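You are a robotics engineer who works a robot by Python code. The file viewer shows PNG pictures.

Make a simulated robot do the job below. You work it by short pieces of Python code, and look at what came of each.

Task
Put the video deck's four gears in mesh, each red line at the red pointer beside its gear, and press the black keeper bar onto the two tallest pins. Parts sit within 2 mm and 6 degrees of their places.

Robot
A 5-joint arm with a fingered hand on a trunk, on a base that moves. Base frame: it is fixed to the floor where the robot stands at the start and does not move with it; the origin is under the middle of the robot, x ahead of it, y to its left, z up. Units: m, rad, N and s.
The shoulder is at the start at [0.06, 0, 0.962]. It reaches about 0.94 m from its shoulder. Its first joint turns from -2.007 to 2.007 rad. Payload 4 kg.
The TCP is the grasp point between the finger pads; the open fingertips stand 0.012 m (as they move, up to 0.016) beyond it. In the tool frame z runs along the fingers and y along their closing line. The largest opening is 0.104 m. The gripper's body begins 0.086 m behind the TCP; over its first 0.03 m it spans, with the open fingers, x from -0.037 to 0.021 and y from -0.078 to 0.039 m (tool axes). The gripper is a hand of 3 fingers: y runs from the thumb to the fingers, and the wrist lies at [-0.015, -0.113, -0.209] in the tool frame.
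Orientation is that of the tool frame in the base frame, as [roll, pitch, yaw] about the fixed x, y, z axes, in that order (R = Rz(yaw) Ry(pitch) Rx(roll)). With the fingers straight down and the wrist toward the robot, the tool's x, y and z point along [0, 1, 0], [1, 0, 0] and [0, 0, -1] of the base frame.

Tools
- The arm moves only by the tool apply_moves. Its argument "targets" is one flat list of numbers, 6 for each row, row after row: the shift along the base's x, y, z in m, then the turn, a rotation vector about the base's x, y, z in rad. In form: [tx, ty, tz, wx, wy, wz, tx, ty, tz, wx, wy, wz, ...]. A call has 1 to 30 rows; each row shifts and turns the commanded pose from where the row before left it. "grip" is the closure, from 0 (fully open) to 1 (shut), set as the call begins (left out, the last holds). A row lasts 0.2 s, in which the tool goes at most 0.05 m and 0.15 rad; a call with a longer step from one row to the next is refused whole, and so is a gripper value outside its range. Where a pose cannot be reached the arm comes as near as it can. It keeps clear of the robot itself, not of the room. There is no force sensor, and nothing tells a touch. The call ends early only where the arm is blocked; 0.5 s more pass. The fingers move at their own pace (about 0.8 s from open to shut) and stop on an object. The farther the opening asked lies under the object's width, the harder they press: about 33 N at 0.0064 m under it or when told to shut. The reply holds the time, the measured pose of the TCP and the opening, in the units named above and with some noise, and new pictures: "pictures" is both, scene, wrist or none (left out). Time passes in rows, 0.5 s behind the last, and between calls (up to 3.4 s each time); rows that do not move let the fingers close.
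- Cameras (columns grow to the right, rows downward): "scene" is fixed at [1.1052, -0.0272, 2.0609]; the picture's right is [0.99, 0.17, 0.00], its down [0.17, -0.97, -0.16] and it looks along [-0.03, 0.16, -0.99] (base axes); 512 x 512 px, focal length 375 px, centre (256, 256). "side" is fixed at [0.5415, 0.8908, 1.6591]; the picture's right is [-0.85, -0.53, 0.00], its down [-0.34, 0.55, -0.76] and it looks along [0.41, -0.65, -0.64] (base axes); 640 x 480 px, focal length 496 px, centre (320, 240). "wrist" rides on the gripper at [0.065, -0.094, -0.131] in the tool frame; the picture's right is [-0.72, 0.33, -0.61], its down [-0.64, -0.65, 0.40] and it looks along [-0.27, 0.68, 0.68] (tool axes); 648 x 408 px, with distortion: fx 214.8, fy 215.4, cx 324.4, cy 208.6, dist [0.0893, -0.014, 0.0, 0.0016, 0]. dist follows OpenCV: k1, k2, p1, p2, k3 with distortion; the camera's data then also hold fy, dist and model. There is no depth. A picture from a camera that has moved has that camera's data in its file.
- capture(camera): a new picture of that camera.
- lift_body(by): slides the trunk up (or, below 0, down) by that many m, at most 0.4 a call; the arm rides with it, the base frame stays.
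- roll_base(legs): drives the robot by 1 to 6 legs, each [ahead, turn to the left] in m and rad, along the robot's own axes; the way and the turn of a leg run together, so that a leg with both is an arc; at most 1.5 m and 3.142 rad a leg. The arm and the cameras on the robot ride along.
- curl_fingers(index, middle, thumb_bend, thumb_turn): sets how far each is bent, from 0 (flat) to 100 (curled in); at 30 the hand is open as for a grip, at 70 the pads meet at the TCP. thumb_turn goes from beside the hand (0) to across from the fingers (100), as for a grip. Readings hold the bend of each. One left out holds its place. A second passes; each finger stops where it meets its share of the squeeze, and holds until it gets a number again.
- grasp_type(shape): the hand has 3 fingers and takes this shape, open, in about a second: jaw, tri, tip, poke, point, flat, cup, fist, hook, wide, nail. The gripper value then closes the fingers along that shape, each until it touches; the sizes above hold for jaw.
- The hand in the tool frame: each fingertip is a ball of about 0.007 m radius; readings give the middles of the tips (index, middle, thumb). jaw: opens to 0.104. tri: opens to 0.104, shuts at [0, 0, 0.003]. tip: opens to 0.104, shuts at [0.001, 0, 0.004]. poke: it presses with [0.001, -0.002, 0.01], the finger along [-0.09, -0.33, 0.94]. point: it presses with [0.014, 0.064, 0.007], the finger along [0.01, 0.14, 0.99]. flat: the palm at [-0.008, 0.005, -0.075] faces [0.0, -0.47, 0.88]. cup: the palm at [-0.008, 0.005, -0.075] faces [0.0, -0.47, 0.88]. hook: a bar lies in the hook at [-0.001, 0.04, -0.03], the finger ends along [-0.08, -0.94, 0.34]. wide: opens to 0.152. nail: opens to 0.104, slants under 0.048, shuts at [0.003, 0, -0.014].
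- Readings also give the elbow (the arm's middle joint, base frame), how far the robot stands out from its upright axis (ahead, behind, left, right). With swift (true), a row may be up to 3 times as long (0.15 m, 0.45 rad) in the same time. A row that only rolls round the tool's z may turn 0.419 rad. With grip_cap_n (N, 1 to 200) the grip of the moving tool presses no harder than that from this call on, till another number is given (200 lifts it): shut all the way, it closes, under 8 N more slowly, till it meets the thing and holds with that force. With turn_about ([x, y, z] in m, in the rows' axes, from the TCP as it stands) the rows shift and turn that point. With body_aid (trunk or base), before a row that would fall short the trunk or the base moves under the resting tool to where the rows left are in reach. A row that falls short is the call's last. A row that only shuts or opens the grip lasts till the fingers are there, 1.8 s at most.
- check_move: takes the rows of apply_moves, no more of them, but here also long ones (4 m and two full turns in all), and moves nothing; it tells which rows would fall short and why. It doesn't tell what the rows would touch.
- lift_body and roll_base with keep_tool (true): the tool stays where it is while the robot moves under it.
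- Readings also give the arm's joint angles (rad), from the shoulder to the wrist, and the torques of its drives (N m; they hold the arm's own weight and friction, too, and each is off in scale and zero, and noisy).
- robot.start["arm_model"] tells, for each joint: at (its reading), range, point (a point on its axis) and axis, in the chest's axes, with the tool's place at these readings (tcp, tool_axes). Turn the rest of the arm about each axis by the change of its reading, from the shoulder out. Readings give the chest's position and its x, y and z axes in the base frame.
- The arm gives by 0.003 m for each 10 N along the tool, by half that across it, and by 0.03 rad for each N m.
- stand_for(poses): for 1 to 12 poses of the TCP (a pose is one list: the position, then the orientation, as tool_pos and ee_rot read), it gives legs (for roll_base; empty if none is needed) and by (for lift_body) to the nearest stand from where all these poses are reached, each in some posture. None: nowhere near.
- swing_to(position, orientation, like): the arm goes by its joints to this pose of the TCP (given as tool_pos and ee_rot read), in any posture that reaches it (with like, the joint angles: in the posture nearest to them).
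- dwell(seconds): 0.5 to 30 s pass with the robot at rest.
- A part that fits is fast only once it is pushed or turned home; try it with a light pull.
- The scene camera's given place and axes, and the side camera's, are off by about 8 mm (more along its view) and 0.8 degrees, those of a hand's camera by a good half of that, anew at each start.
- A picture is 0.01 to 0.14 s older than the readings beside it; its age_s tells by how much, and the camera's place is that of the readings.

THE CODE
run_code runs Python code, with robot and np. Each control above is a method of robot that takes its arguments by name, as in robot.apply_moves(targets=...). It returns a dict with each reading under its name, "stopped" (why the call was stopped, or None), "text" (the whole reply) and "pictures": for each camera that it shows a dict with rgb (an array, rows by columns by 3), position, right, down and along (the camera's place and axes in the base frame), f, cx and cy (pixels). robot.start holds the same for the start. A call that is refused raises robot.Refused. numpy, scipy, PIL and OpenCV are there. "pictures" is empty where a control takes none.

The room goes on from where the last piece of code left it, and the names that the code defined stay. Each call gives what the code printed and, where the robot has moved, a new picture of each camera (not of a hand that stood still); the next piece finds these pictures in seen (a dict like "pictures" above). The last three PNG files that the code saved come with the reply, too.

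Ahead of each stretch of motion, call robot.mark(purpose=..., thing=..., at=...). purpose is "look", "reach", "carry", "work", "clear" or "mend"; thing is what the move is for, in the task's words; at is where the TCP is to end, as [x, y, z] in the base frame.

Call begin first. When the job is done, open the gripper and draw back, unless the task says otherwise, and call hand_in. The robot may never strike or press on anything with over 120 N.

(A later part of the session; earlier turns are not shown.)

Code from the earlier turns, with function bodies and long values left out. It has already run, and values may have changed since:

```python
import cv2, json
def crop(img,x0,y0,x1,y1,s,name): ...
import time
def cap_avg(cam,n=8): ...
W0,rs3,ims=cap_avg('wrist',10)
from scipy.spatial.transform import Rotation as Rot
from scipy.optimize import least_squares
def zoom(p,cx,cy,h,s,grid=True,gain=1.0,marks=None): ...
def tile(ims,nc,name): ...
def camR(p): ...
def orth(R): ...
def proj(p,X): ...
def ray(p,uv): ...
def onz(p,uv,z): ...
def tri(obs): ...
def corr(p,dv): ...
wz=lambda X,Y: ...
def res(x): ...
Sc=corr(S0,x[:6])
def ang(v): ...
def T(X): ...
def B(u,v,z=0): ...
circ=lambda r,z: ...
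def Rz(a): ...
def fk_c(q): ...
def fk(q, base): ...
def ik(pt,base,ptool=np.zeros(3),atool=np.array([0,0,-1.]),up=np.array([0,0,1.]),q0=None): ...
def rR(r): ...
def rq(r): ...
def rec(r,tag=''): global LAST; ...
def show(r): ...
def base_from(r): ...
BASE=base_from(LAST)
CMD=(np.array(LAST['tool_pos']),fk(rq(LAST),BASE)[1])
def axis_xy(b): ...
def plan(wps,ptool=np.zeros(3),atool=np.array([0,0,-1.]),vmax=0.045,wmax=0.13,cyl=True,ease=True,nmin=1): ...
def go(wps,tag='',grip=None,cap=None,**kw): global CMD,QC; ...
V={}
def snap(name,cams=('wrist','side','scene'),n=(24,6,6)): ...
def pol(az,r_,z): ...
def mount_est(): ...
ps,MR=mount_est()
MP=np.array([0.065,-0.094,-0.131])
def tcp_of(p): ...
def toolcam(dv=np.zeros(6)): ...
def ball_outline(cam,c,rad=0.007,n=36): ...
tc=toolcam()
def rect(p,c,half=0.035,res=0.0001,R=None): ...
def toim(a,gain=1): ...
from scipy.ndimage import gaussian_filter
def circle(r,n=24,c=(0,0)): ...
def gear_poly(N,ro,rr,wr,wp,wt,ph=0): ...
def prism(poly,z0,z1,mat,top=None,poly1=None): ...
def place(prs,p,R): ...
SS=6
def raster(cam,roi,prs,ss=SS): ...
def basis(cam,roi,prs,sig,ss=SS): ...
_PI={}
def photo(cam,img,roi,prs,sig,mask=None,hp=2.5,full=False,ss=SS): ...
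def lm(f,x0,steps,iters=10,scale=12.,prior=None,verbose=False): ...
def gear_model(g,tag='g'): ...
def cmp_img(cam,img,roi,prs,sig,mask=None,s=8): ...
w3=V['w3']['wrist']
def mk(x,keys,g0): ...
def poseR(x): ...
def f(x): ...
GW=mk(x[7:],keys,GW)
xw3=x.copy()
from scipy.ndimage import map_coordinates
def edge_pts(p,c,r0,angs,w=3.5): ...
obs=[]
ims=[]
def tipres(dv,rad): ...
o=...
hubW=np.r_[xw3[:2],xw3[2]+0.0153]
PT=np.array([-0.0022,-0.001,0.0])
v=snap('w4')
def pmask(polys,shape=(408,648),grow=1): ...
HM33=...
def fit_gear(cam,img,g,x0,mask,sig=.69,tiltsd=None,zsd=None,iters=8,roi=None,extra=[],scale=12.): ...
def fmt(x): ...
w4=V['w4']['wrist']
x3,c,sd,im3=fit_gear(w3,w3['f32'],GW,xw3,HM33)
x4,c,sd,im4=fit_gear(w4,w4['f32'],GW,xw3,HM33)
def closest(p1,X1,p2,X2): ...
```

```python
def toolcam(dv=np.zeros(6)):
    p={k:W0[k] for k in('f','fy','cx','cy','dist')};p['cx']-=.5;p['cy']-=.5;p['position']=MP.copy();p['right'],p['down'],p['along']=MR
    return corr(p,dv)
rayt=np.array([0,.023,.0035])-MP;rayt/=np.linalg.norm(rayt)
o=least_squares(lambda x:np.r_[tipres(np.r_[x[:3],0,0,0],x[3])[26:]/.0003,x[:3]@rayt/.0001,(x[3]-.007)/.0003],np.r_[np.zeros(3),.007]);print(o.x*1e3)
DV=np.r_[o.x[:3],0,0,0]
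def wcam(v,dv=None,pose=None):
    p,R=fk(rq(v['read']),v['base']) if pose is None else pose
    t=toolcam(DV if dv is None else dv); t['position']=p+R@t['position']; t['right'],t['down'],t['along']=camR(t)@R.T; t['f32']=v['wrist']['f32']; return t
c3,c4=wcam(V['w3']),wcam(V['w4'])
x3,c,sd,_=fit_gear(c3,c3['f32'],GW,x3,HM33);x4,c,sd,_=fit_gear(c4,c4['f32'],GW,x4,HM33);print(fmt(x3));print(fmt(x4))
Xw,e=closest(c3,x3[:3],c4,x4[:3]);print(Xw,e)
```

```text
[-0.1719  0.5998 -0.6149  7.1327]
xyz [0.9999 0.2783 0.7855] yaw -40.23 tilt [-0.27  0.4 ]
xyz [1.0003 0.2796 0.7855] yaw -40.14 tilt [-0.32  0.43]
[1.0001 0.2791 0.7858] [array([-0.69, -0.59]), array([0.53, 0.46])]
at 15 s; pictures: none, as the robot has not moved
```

```python
PT=np.array([-0.0022,0.0012,0.0])
r=go([[1.0003,0.2790,0.8030]],'w5',ptool=PT,cyl=False,vmax=0.007)
v=snap('w5')
def grip(g,cap=None,tag='grip',n=1):
    a={'targets':[0.0]*6*n,'grip':g}
    if cap is not None: a['grip_cap_n']=cap
    r=rec(robot.apply_moves(**a),tag); show(r); print('  tips',r['fingertips'],r['bend']); return r
r=grip(1.0,4)
v6=snap('w6')
tile([zoom(v['wrist'],305,252,45,9),zoom(v6['wrist'],305,252,45,9)],2,'a.png')
tile([zoom(v['side'],292,308,25,15),zoom(v6['side'],292,308,25,15)],2,'b.png')
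```

```text
t 15.7 pos [0.9989, 0.2825, 0.8033] T [0.1846 0.1156 0.8033] rot [3.141, -0.003, 1.472] w 0.0332 stopped None
  q [1.792 0.372 2.091 0.033 0.003] tau [ -1.11 -13.67  -6.82  -0.83   0.06] base [0.4871, 0.257, 1.695] chest [0.4842, 0.2577, 0.9625]
  rows 3 err mm [-0.4214  1.193   0.3   ] rot err deg [ 0.1677 -0.0507 -0.0356]
   ["joints allow a turn about the tool's z of: [0.0, 0.0]"]
t 17.5 pos [1.0001, 0.2813, 0.8028] T [0.1856 0.1142 0.8028] rot [3.141, -0.003, 1.472] w 0.006 stopped None
  q [1.794 0.37  2.091 0.031 0.002] tau [ -0.49 -13.31  -5.88  -0.53   0.  ] base [0.4871, 0.257, 1.695] chest [0.4842, 0.2577, 0.9626]
  tips [[0.006, 0.0067, 0.0035], [-0.0115, 0.0122, 0.0036], [0.0012, -0.0113, 0.0026]] [71.0, 66.0, 67.0, 100.0]
at 17 s; pictures: scene, wrist, side, a.png, b.png
```

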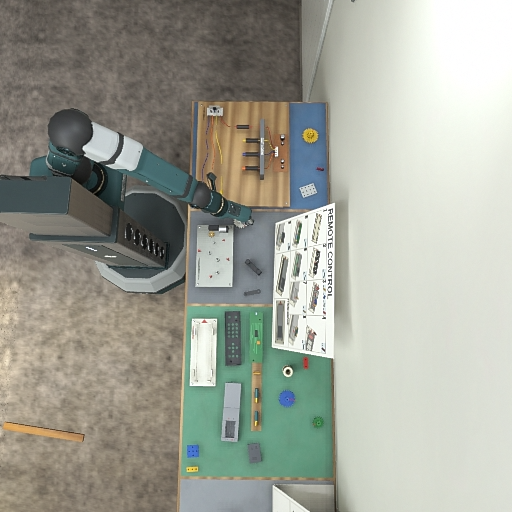

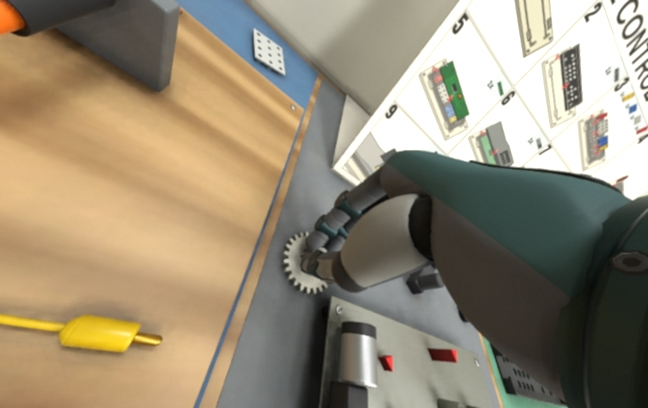

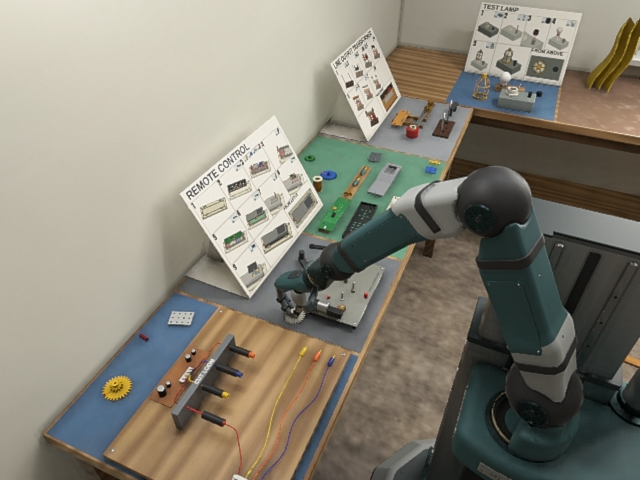

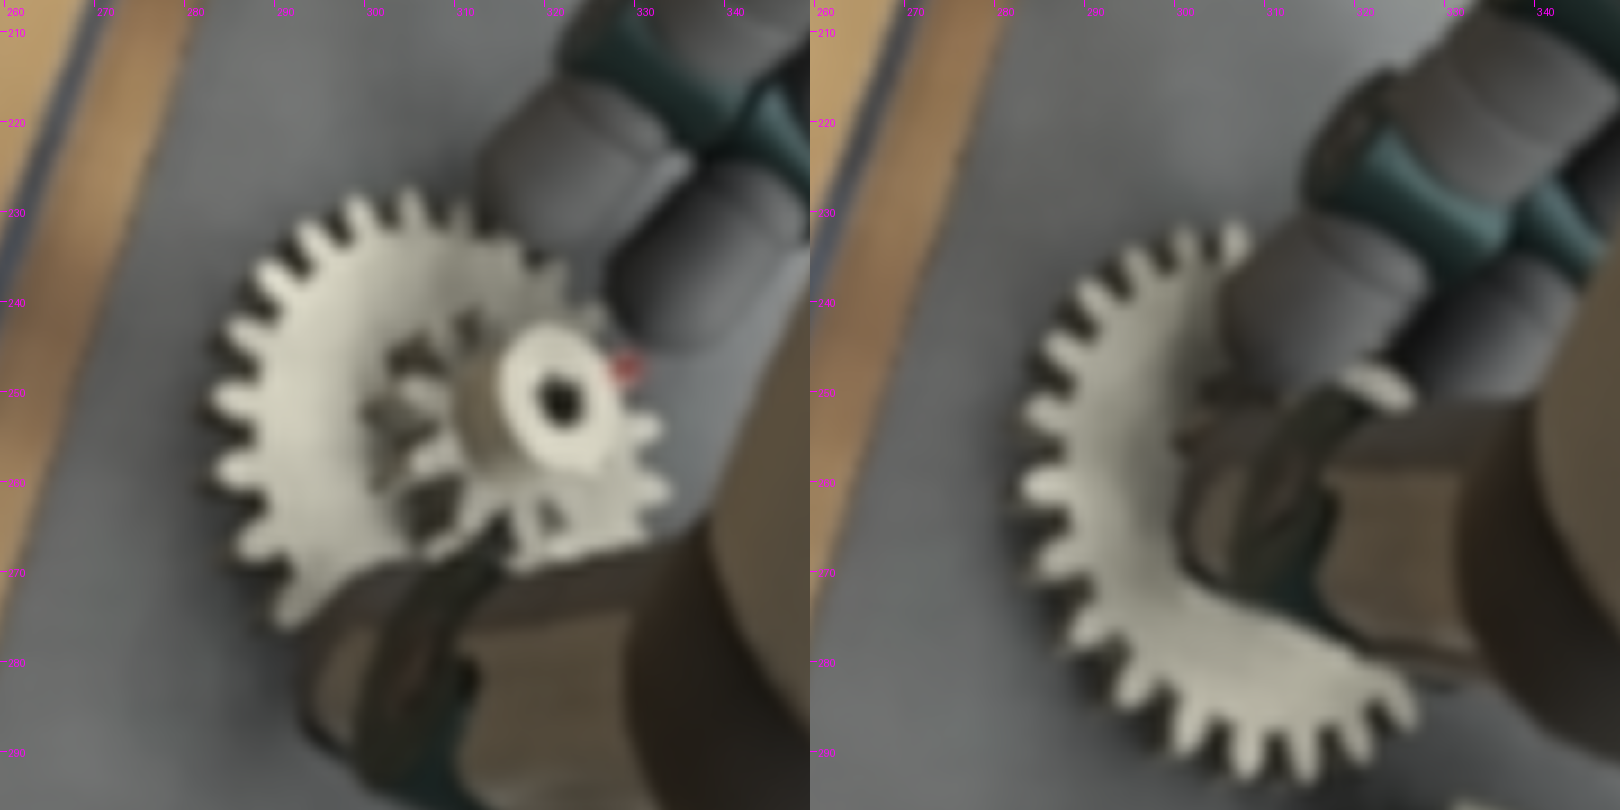

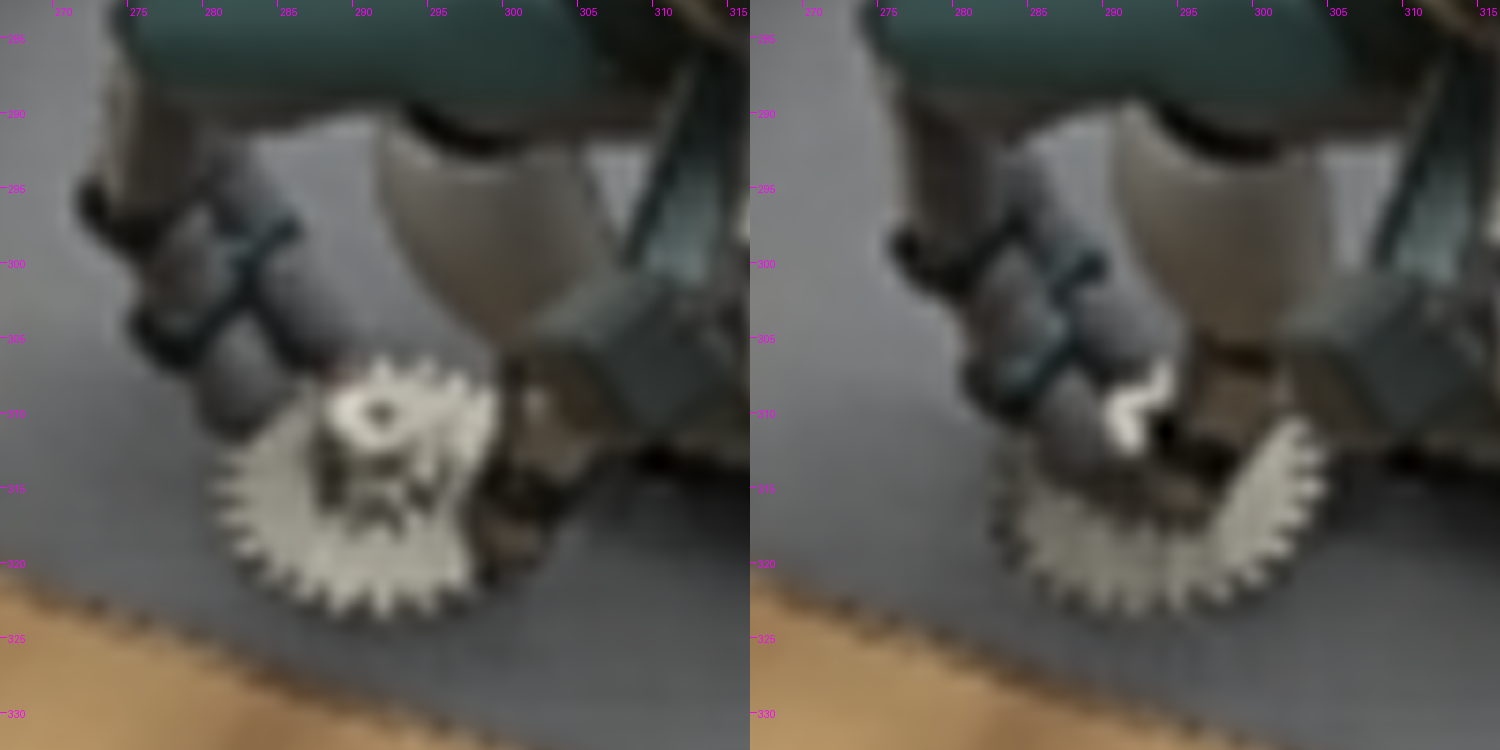

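```python
c5,c6=wcam(V['w5']),wcam(V['w6'])
HM6=pmask([[(300,266),(301,255),(303,248),(305,238),(309,231),(314,222),(330,200),(380,170),(420,200),(420,320),(335,285),(322,280),(312,276),(303,272)]])
x5,c,sd,im5=fit_gear(c5,c5['f32'],GW,x4,HM33);print(fmt(x5),c)
best=[]
for dy in(-5,0,5):
    xx=x5.copy();xx[:2]+=[-.001,-.0035];xx[3]+=np.radians(dy)
    x6,c,sd,im6=fit_gear(c6,c6['f32'],GW,xx,HM6,tiltsd=.003,zsd=.0002);print(fmt(x6),c);best.append((c,x6,im6))
c,x6,im6=min(best,key=lambda t:t[0])
tile(im5+im6,3,'a.png')
def intool(v,X):
    p,R=fk(rq(v['read']),v['base']);return R.T@(X-p)
print(intool(V['w5'],x5[:3]),intool(V['w6'],x6[:3]))
def red(p):
    a=p['f32'];q=dict(p);q['f32']=np.repeat((128+6*(a[...,0]-a[...,1]))[...,None],3,2);return q
tile([zoom(red(V['w5']['side']),292,312,16,14),zoom(red(V['w6']['side']),292,312,16,14),zoom(red(V['w6']['wrist']),315,255,32,7),zoom(V['w6']['scene'],242,221,16,14),zoom(V['w5']['scene'],242,221,16,14)],3,'b.png')
```

```text
xyz [1.0003 0.2803 0.7863] yaw -40.00 tilt [-0.81  0.92] 446722.77643149707
xyz [0.9983 0.2776 0.7863] yaw -45.60 tilt [-0.77  0.87] 333052.8046553077
xyz [0.9994 0.2763 0.7862] yaw -44.35 tilt [-0.73  0.76] 815326.3787837633
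xyz [0.9985 0.2773 0.7862] yaw -31.07 tilt [-0.88  0.9 ] 367000.9372572499
[-0.0028  0.0018  0.0164] [-0.0047 -0.0007  0.0176]
at 17 s; pictures: a.png, b.png
```

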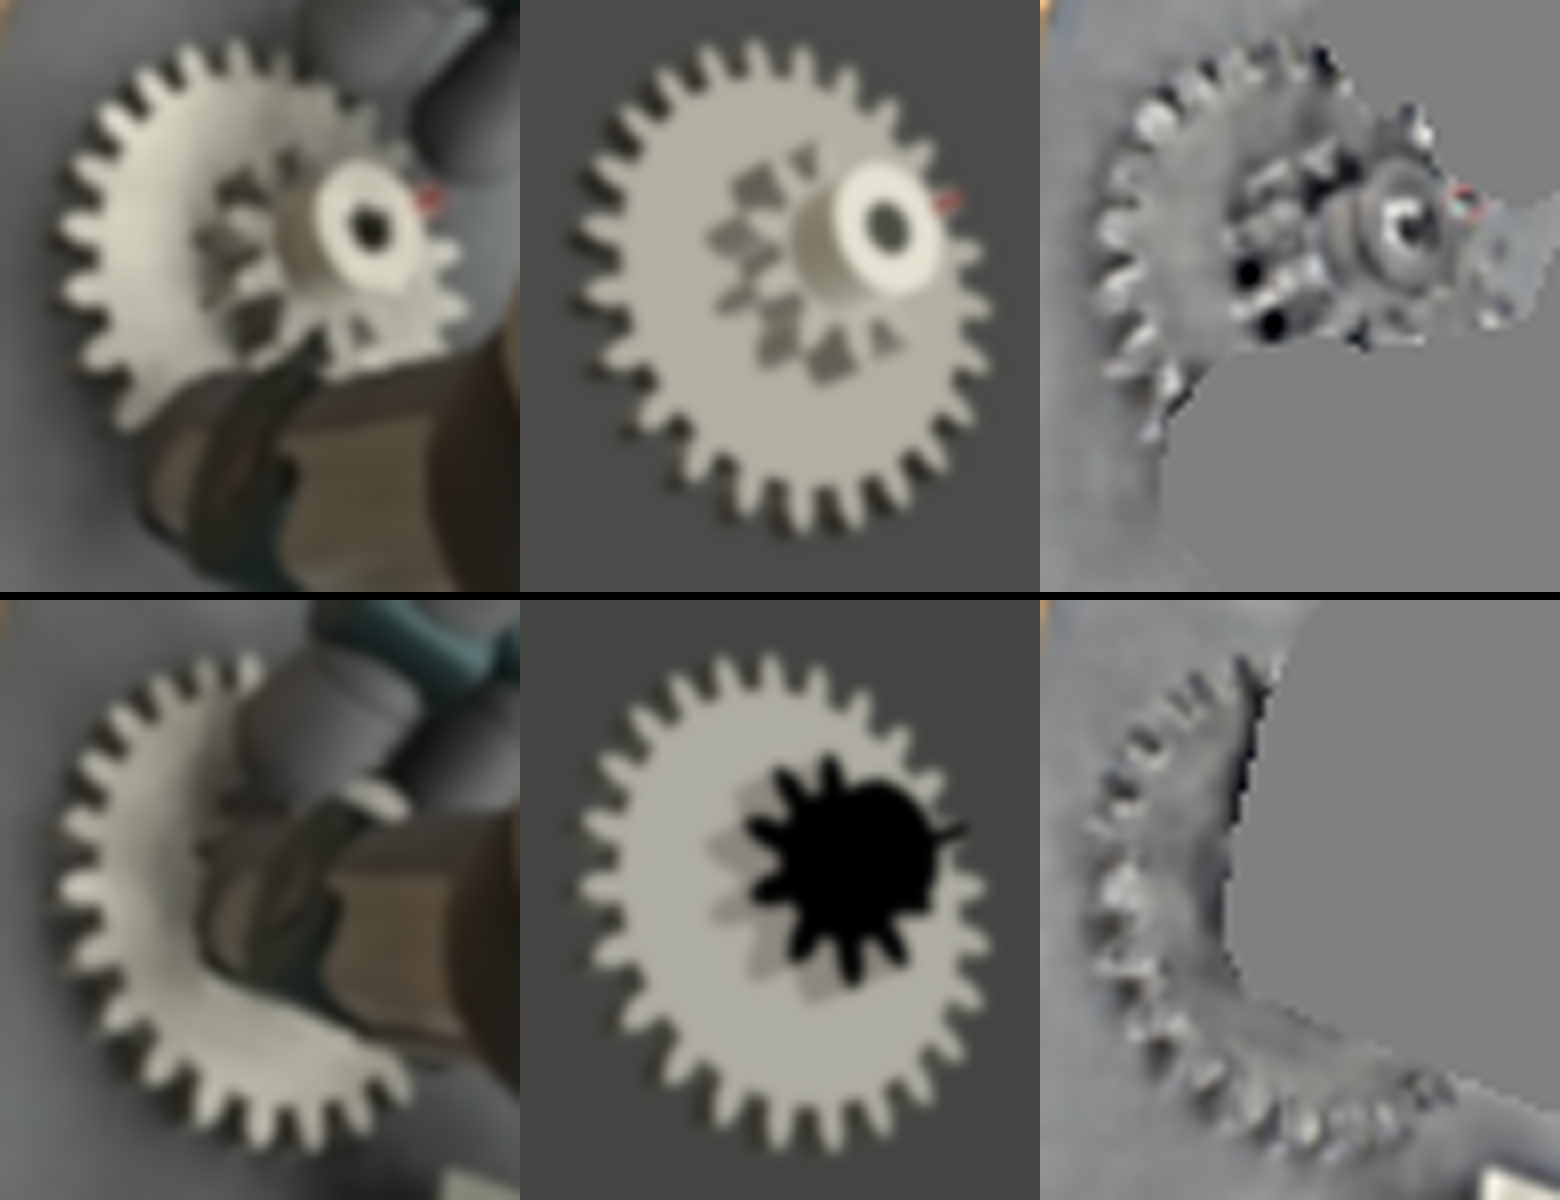

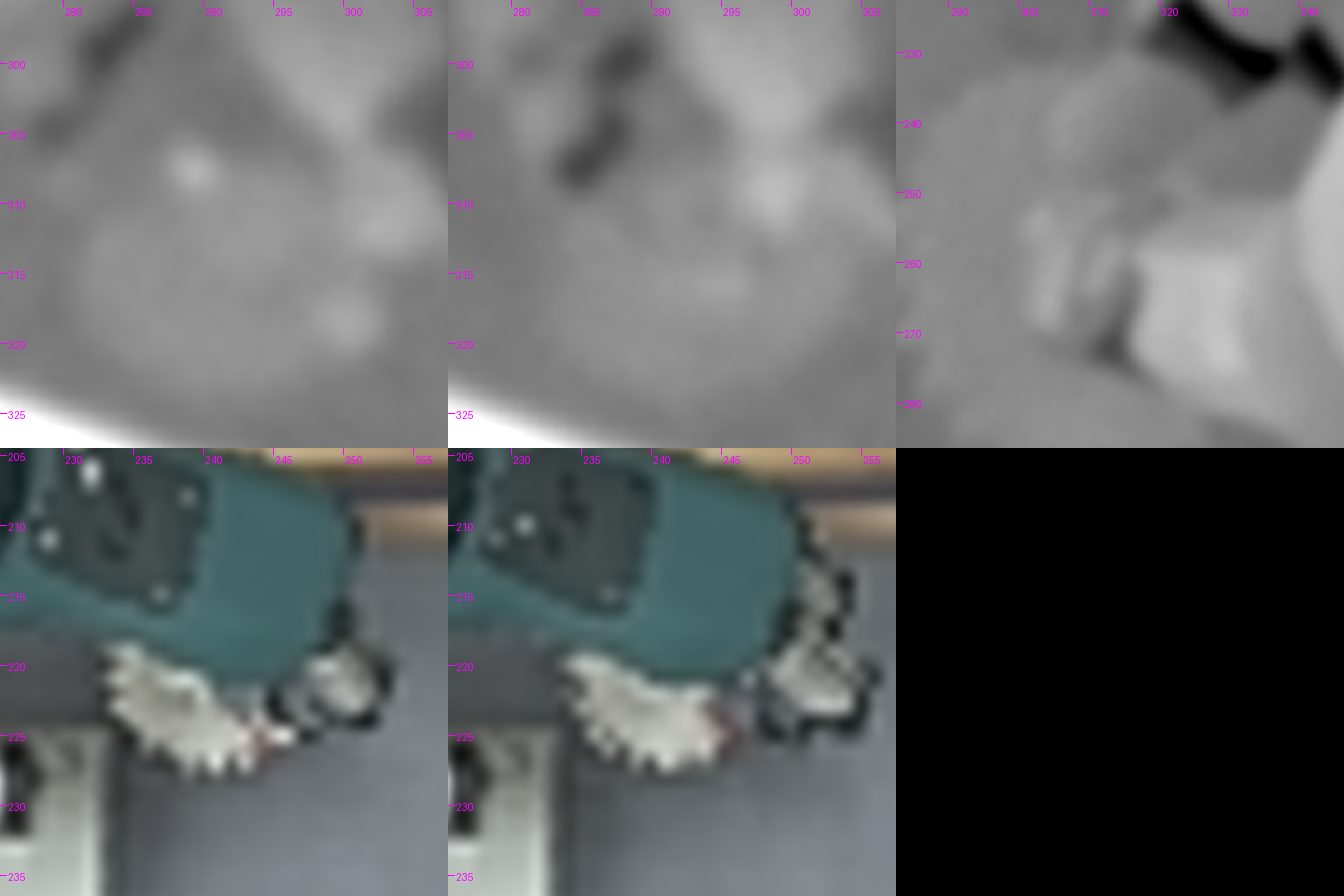

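```python
def redc(p,c,rad=3):
    a=p['f32'];R_=a[...,0]-(a[...,1]+a[...,2])/2
    y,x=np.mgrid[:a.shape[0],:a.shape[1]];c=np.array(c,float)
    for i in range(4):
        d=np.hypot(x-c[0],y-c[1]);bg=np.median(R_[(d>rad)&(d<rad+2)]);w=np.maximum(R_-bg-2,0)*(d<=rad)
        c=np.array([(w*x).sum(),(w*y).sum()])/w.sum()
    return c,w.sum()
r5,r6=redc(V['w5']['scene'],(245,225)),redc(V['w6']['scene'],(244.2,225.3));print(r5,r6)
def redpos(x,r_=.021): return proj(Sc,x[:3]+r_*np.array([np.cos(x[3]),np.sin(x[3]),0]))[0]
for k in(-1,0,1):
    xx=x6.copy();xx[3]+=k*np.radians(15);print(np.degrees(xx[3]),redpos(xx)-redpos(x5),'seen',r6[0]-r5[0])
def register(ca,cb,mask,zfun,iters=12,dv0=None):
    """pose correction of camera b so that its picture matches camera a's, on surfaces of height zfun"""
    ys,xs=np.nonzero(mask);uv=np.c_[xs,ys].astype(float);d=ray(ca,uv);z=zfun(uv) if callable(zfun) else zfun
    X=ca['position']+d*((z-ca['position'][2])/d[:,2])[:,None]
    hp=lambda a:(lambda g:gaussian_filter(g,.8)-gaussian_filter(g,4))(a.mean(2))
    Ia,Ib=hp(ca['f32']),hp(cb['f32']);ia=Ia[ys,xs]
    def f(dv):
        q=proj(corr(cb,dv*1e-3),X);return map_coordinates(Ib,[q[:,1],q[:,0]],order=1,mode='nearest')-ia
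    o=least_squares(f,np.zeros(6) if dv0 is None else dv0*1e3,loss='soft_l1',f_scale=2,diff_step=None,x_scale=1,jac=lambda x:np.array([(f(x+e)-f(x-e))/.2 for e in np.eye(6)*.1]).T)
    return o.x*1e-3
m=1-pmask([[(0,130),(170,110),(190,20),(330,70),(300,200),(270,240),(240,407),(0,407)],[(325,315),(480,365),(480,407),(320,407)]],grow=0)
cb=dict(c5);cb['f32']=c6['f32']
dv=register(c5,cb,m,0.793);cr=corr(cb,dv);print(dv*1e3)
p5,R5=fk(rq(V['w5']['read']),BASE);Q=Rot.from_rotvec(dv[3:]).as_matrix();print('tcp shift seen',(cr['position']+Q@(p5-c5['position'])-p5)*1e3,'by joints',(fk(rq(V['w6']['read']),BASE)[0]-p5)*1e3)
```

```text
(array([244.3809, 224.8416]), np.float64(197.33333333333343)) (array([243.4581, 225.4147]), np.float64(184.4583333333334))
-60.60469195643635 [-2.5722  1.7253] seen [-0.9228  0.5731]
-45.604691956436355 [-1.1619  1.0175] seen [-0.9228  0.5731]
-30.60469195643636 [ 0.0137 -0.0208] seen [-0.9228  0.5731]
[-0.2171  0.3008  0.3688 -0.5506 -1.816   0.5205]
tcp shift seen [0.0602 0.2735 0.5668] by joints [ 0.6471 -1.1494  1.2656]
at 17 s; pictures: none, as the robot has not moved
```

```python
robot.mark(purpose='carry',thing='white gear',at=[0.923,0.182,0.815])
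p_now=CMD[0].copy()
r=rec(robot.apply_moves(targets=[0.0]*12+[0,0,.004,0,0,0]+[0,0,.008,0,0,0]+[0,0,.014,0,0,0]+[0,0,.018,0,0,0]+[0,0,.016,0,0,0],grip=1.0,grip_cap_n=12),'lift')
CMD=(CMD[0]+[0,0,.06],CMD[1]);show(r);print(r['fingertips'],r['bend'])
v=snap('w7')
tile([zoom(v['wrist'],305,258,45,9),zoom(v['side'],292,295,27,15)],2,'a.png')
c2=wcam(V['w2'])
tri_=onz(c2,[(331.4,343.8),(338.8,341.8),(337.1,355.3)],0.799);pb=onz(c2,(338.6,398.6),0.795);print(tri_,pb,ang(tri_.mean(0)-pb),ang(tri_[2]-pb))
```

```text
t 19.3 pos [0.9993, 0.2806, 0.8634] T [0.1847 0.1136 0.8634] rot [3.14, -0.001, 1.471] w 0.004 stopped None
  q [1.794 0.257 2.046 0.192 0.002] tau [ -0.83 -12.64  -7.8   -0.71   0.02] base [0.4871, 0.257, 1.695] chest [0.4844, 0.2577, 0.9625]
[[0.005, 0.0019, 0.0011], [-0.0128, 0.012, 0.0048], [0.0014, -0.0055, 0.0017]] [72.0, 65.0, 69.0, 100.0]
[[0.955  0.1975 0.799 ]
 [0.9589 0.1895 0.799 ]
 [0.949  0.1892 0.799 ]] [0.9234 0.1778 0.795 ] 24.851510458760202 24.068166992598975
at 19 s; pictures: scene, wrist, side, a.png
```

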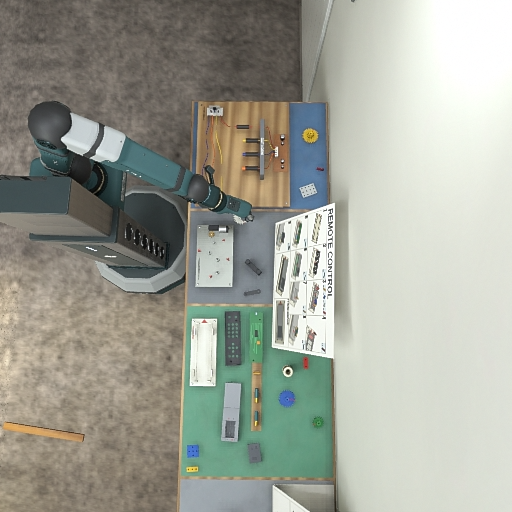

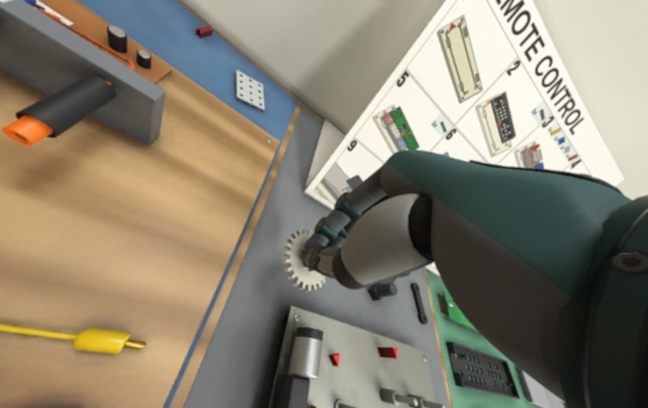

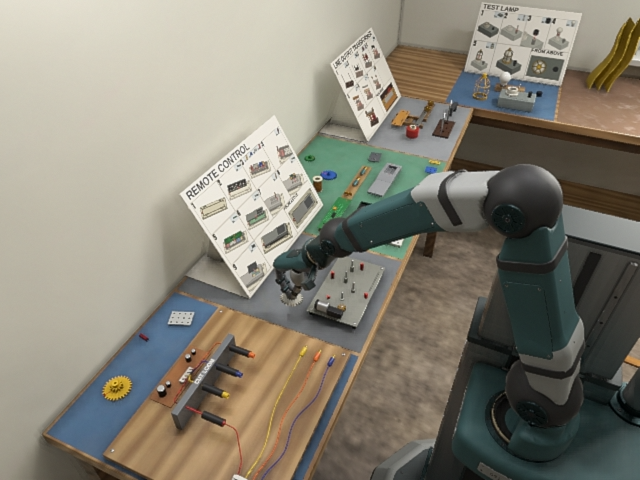

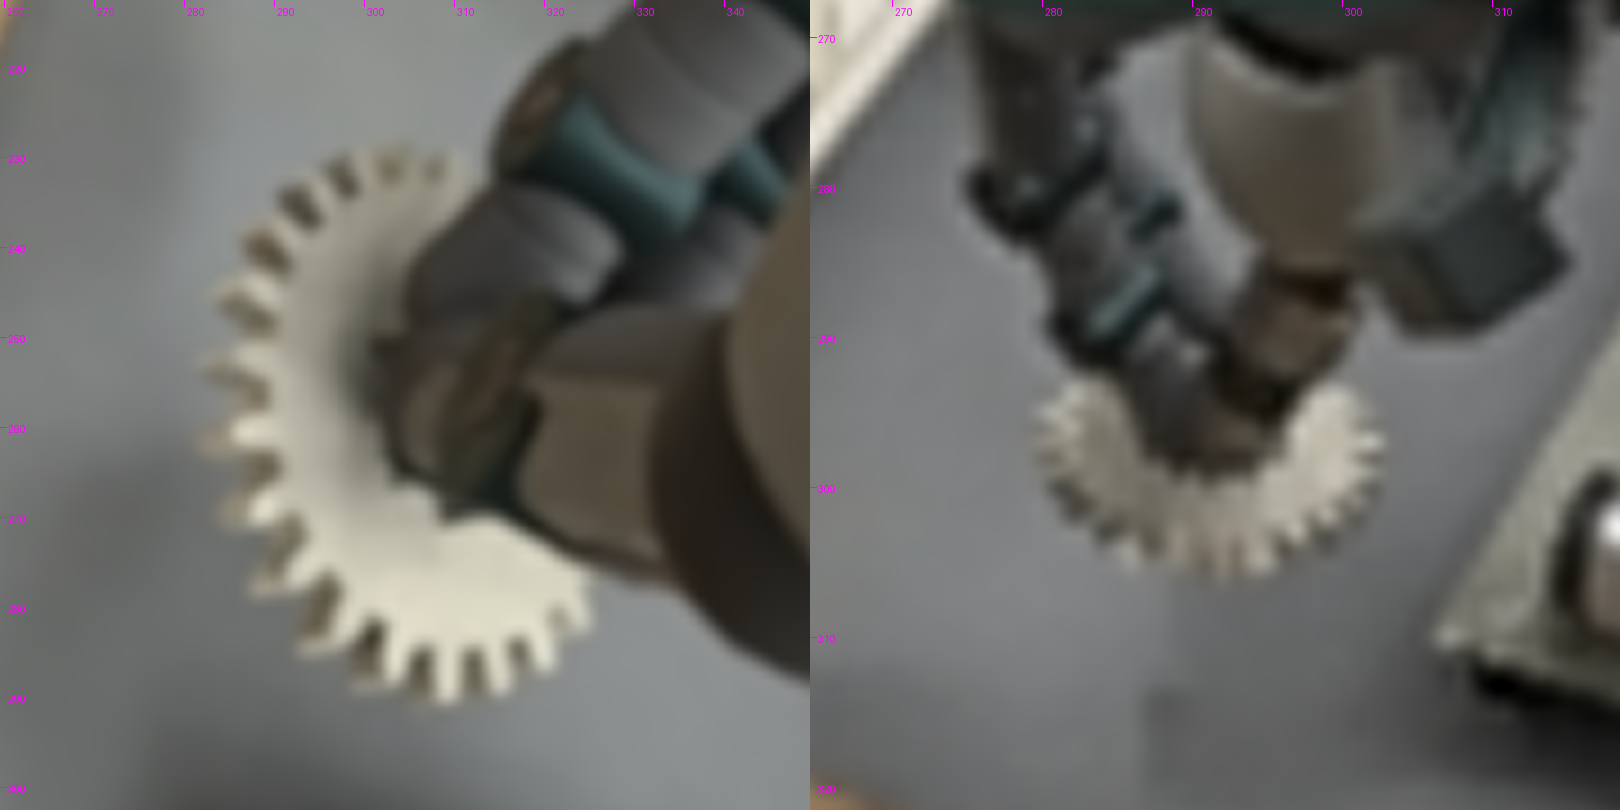

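```python
c7=wcam(V['w7'])
HM7=pmask([[(299,256),(300,249),(304,243),(312,233),(314,222),(330,200),(380,170),(420,200),(420,320),(335,282),(324,275),(313,270),(307,271),(301,265)]])
def to_tool(v,x):
    p,R=fk(rq(v['read']),v['base']);return R.T@(x[:3]-p),R.T@poseR(x)
def from_tool(p,R,pt,Rt):
    Rw=R@Rt;n=Rw[:,2];ax=np.cross([0,0,1],n);rv=ax/(np.linalg.norm(ax)+1e-12)*np.arccos(np.clip(n[2],-1,1));Q=Rot.from_rotvec(-rv).as_matrix()@Rw
    return np.r_[p+R@pt,np.arctan2(Q[1,0],Q[0,0]),rv[:2]]
pt,Rt=to_tool(V['w6'],x6);best=[]
for dy in(-5,0,5):
    xx=from_tool(*fk(rq(V['w7']['read']),BASE),pt+[-.0005,.0025,-.001],Rt);xx[3]+=np.radians(dy)
    x7,c,sd,im=fit_gear(c7,c7['f32'],GW,xx,HM7,iters=14);print(fmt(x7),c,to_tool(V['w7'],x7)[0]*1e3);best.append((c,x7,im))
c,x7,im=min(best,key=lambda t:t[0]);tile(im,3,'a.png')
tile([zoom(V['w7']['scene'],240,218,16,20),zoom(red(V['w7']['scene']),240,218,16,20)],2,'b.png')
```

```text
xyz [1.0024 0.2785 0.8467] yaw -49.22 tilt [3.47 0.9 ] 636406.293512614 [-3.3462  2.5325 15.5529]
xyz [1.0016 0.2773 0.8461] yaw -40.15 tilt [ 8.04 -7.55] 603451.3443386889 [-4.59    1.9364 16.1699]
xyz [1.0034 0.2772 0.8451] yaw -35.94 tilt [-0.14 -1.19] 657958.1287100516 [-4.5604  3.6545 17.1407]
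at 19 s; pictures: a.png, b.png
```

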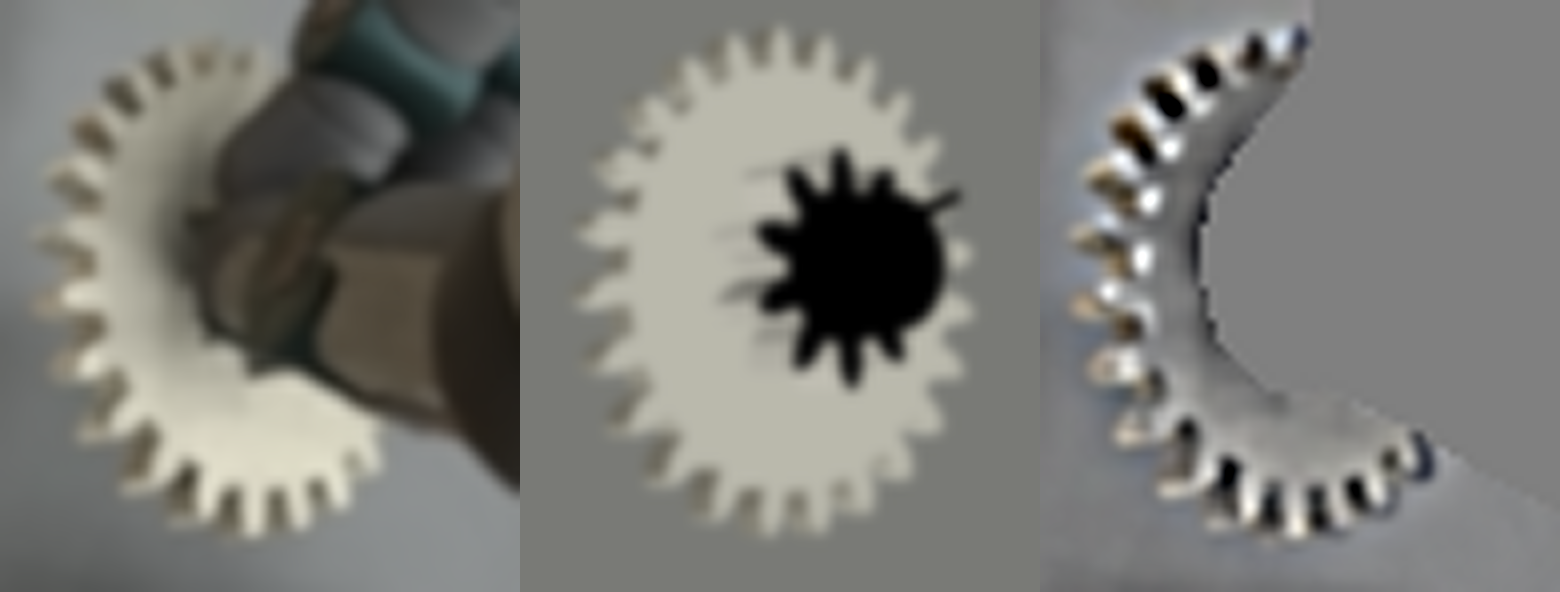

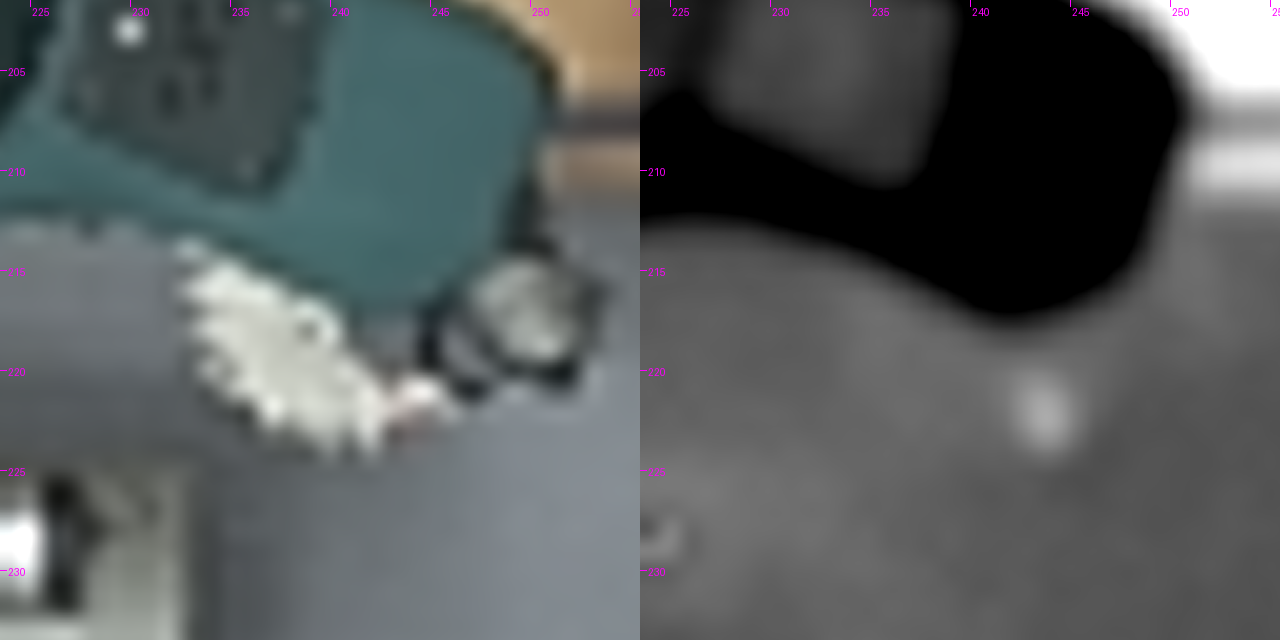

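```python
from scipy.sparse import csr_matrix
def basis(cam,roi,prs,sig,ss=SS):
    fm,info=raster(cam,roi,prs,ss); ch={}; ent=[]
    for i,(m,nr) in enumerate(info):
        ent.append((i,ch.setdefault(m,len(ch)),1.0))
        if nr is not None:
            ent.append((i,ch.setdefault(m+'#x',len(ch)),nr[0])); ent.append((i,ch.setdefault(m+'#y',len(ch)),nr[1]))
            ent.append((i,ch.setdefault(m+'#xx',len(ch)),nr[0]**2-nr[1]**2)); ent.append((i,ch.setdefault(m+'#xy',len(ch)),2*nr[0]*nr[1]))
    L=np.zeros((len(info),len(ch)),np.float32)
    e=np.array(ent);L[e[:,0].astype(int),e[:,1].astype(int)]=e[:,2]
    H,W=fm.shape[0]//ss*2,fm.shape[1]//ss*2; k=ss//2; key=(H,W,k)
    if key not in _PI: _PI[key]=((np.arange(H*k)//k)[:,None]*W+(np.arange(W*k)//k)[None,:]).ravel()
    Bs=(csr_matrix((np.full(fm.size,1/k/k,np.float32),(_PI[key],fm.ravel())),shape=(H*W,len(info)))@L).reshape(H,W,-1)
    Bs=cv2.GaussianBlur(Bs,(9,9),2*sig,borderType=cv2.BORDER_REPLICATE).reshape(H,W,-1)
    return Bs.reshape(H//2,2,W//2,2,-1).mean((1,3)),list(ch)
def gb(A,s): return cv2.GaussianBlur(np.ascontiguousarray(A,dtype=np.float32),(0,0),s,borderType=cv2.BORDER_REPLICATE).reshape(A.shape)
def photo(cam,img,roi,prs,sig,mask=None,hp=2.5,full=False,ss=SS):
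    x0,y0,x1,y1=roi; I=img[y0:y1,x0:x1].astype(np.float32); Bs,ch=basis(cam,roi,prs,sig,ss)
    m=np.ones(I.shape[:2],np.float32) if mask is None else mask[y0:y1,x0:x1].astype(np.float32)
    Y,X=np.meshgrid(np.linspace(-1,1,y1-y0,dtype=np.float32),np.linspace(-1,1,x1-x0,dtype=np.float32),indexing='ij')
    ex=[Bs[...,j]*t for j,n_ in enumerate(ch) if n_=='bg' or n_.endswith('w_t') or n_.endswith('w') for t in(X,Y,X*X,X*Y,Y*Y)]
    if ex: Bs=np.concatenate([Bs,np.stack(ex,-1)],-1)
    den=gb(m,hp)[...,None]+1e-6
    H=lambda A:(A-0.9*gb(A*m[...,None],hp)/den)*m[...,None]
    A=H(Bs).reshape(-1,Bs.shape[-1]).astype(float);y=H(I).reshape(-1,3).astype(float)
    co=np.linalg.solve(A.T@A+1e-2*np.eye(A.shape[1]),A.T@y); r=y-A@co
    if full: return r.reshape(I.shape),(Bs@co)*m[...,None],I,dict(zip(ch,co))
    return r.ravel()
def gear_roi(cam,g,x,pad=5):
    uv=proj(cam,np.vstack([a[k] for a in gear_at(g,x) for k in(0,1)]));H,W=cam['f32'].shape[:2]
    return (max(int(uv[:,0].min())-pad,0),max(int(uv[:,1].min())-pad,0),min(int(uv[:,0].max())+pad+2,W),min(int(uv[:,1].max())+pad+2,H))
def gear_at(g,x,tag='g'): R=poseR(x); return place(gear_model(g,tag),x[:3]-R@[0,0,g['h1']],R)
rc=lambda r,s=12.:np.sum(2*s*s*(np.sqrt(1+(r/s)**2)-1))
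roi7=gear_roi(c7,GW,x7);res_=[]
t0=time.time()
# coarse search: tilt about the grip point, then yaw
grip_pt=x7[:3]+[0,0,.015]
for tx in(-5,0,5,10,15):
  for ty in(-15,-10,-5,0,5):
    for yw in(-50,-45,-40):
        xx=np.r_[0,0,0,np.radians([yw,tx,ty])];xx[:3]=fk(rq(V['w7']['read']),BASE)[0]+fk(rq(V['w7']['read']),BASE)[1]@[-.0052,.0022,.0015]-poseR(xx)@[0,0,.0153]
        f=lambda d:photo(c7,c7['f32'],roi7,gear_at(GW,np.r_[xx[:2]+d,xx[2:]]),.69,HM7,ss=4)
        d,c,_=lm(f,[0,0],[3e-4,3e-4],iters=3);xx[:2]+=d;res_.append((c,xx))
res_.sort(key=lambda t:t[0]);print(time.time()-t0)
best=[]
for c,xx in res_[:4]:
    x7,c2_,sd,im=fit_gear(c7,c7['f32'],GW,xx,HM7,iters=12,roi=roi7);print(c,fmt(x7),c2_,to_tool(V['w7'],x7)[0]*1e3);best.append((c2_,x7,im))
c,x7,im=min(best,key=lambda t:t[0]);tile(im,3,'a.png')
```

```text
20.387206554412842
344446.9422564489 xyz [1.0014 0.2784 0.8458] yaw -39.32 tilt [10.51 -2.24] 305961.5411563834 [-3.4628  1.594  16.4394]
371193.142236009 xyz [1.0006 0.2797 0.8455] yaw -37.51 tilt [9.12 0.95] 157599.1886274125 [-2.3009  0.656  16.7283]
395235.35025393195 xyz [1.001  0.2792 0.8448] yaw -52.77 tilt [8.74 0.63] 150301.08352723182 [-2.8037  1.0916 17.4639]
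405721.9337987406 xyz [1.0009 0.2793 0.8449] yaw -52.76 tilt [8.8  0.84] 151613.22056080672 [-2.6828  0.9804 17.3007]
at 19 s; pictures: a.png
```

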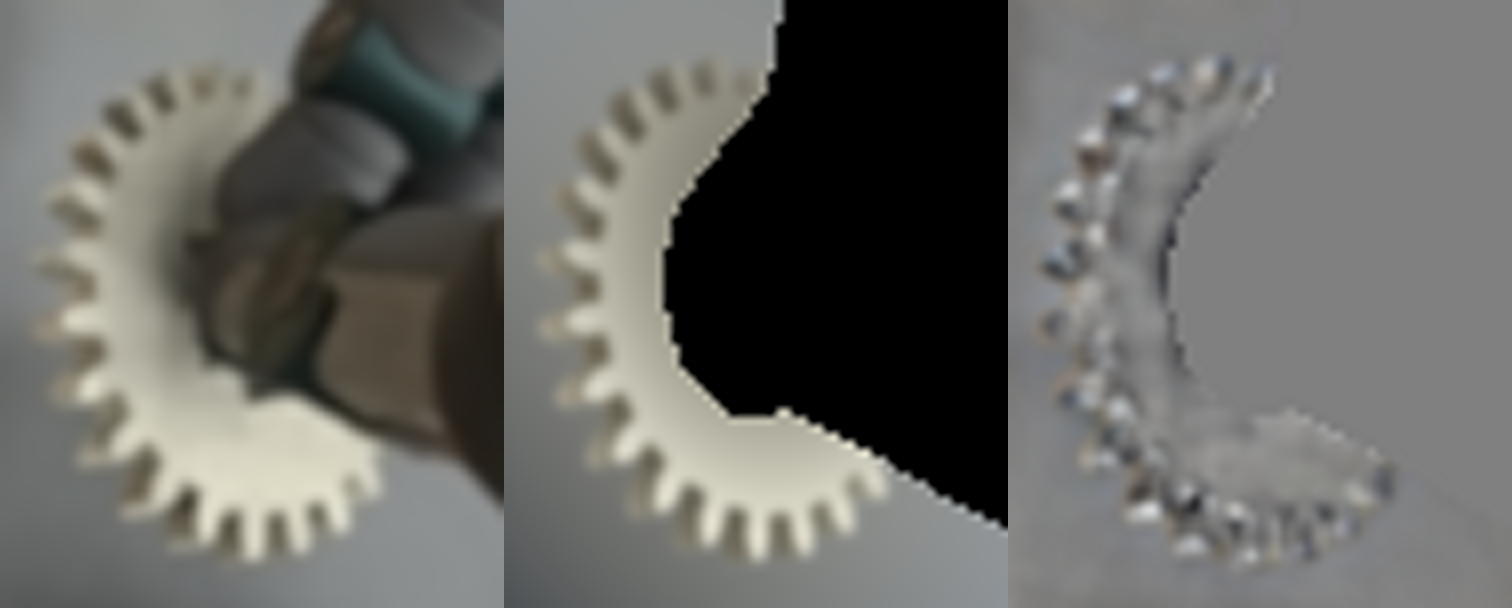

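```python
roi3=gear_roi(c3,GW,x3)
keys=['td','wr','wp','wt','h1']
def f(x):
    g=mk(x[13:],keys,GW);g['h2']=g['h1']+.0075;g['h3']=g['h1']+.0153
    return np.r_[photo(c7,c7['f32'],roi7,gear_at(g,x[:6]),x[12],HM7),photo(c3,c3['f32'],roi3,gear_at(g,x[6:12]),x[12],HM33)]
x,c,sd=lm(f,np.r_[x7,x3,.69,[GW[k] for k in keys]],np.r_[[1.5e-4]*3,.005,.006,.006,[1.5e-4]*3,.005,.006,.006,.05,[1.5e-4]*5],iters=10)
print(fmt(x[:6]),fmt(x[6:12]),x[12],x[13:]*1e3,c)
GW=mk(x[13:],keys,GW);GW['h2']=GW['h1']+.0075;GW['h3']=GW['h1']+.0153;x7=x[:6].copy();x3=x[6:12].copy();SIG=x[12]
print(to_tool(V['w7'],x7)[0]*1e3)
r7=redc(V['w7']['scene'],(243.7,222));print(r7)
def redpos(x,r_=.021): return proj(Sc,x[:3]+poseR(x)@[r_,0,0])[0]
for k in(-1,0,1):
    xx=x7.copy();xx[3]+=k*np.radians(15);print(np.degrees(xx[3]),redpos(xx)-redpos(x5),'seen',r7[0]-r5[0])
tile(cmp_img(c7,c7['f32'],roi7,gear_at(GW,x7),SIG,HM7,s=8)+cmp_img(c3,c3['f32'],roi3,gear_at(GW,x3),SIG,HM33,s=5),3,'a.png')
```

```text
xyz [1.001  0.2792 0.8448] yaw -52.84 tilt [8.74 0.77] xyz [0.9999 0.2784 0.7857] yaw -40.24 tilt [-0.12  0.55] 0.7882975561014589 [4.215  3.0288 2.9882 1.023  4.1372] 919755.9205783375
[-2.7887  1.076  17.4729]
(array([243.1605, 221.7175]), np.float64(153.66666666666657))
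-67.84224506587493 [-3.0828 -2.3123] seen [-1.2204 -3.1242]
-52.842245065874934 [-1.5321 -2.8814] seen [-1.2204 -3.1242]
-37.842245065874934 [-0.1808 -3.8327] seen [-1.2204 -3.1242]
at 19 s; pictures: a.png
```

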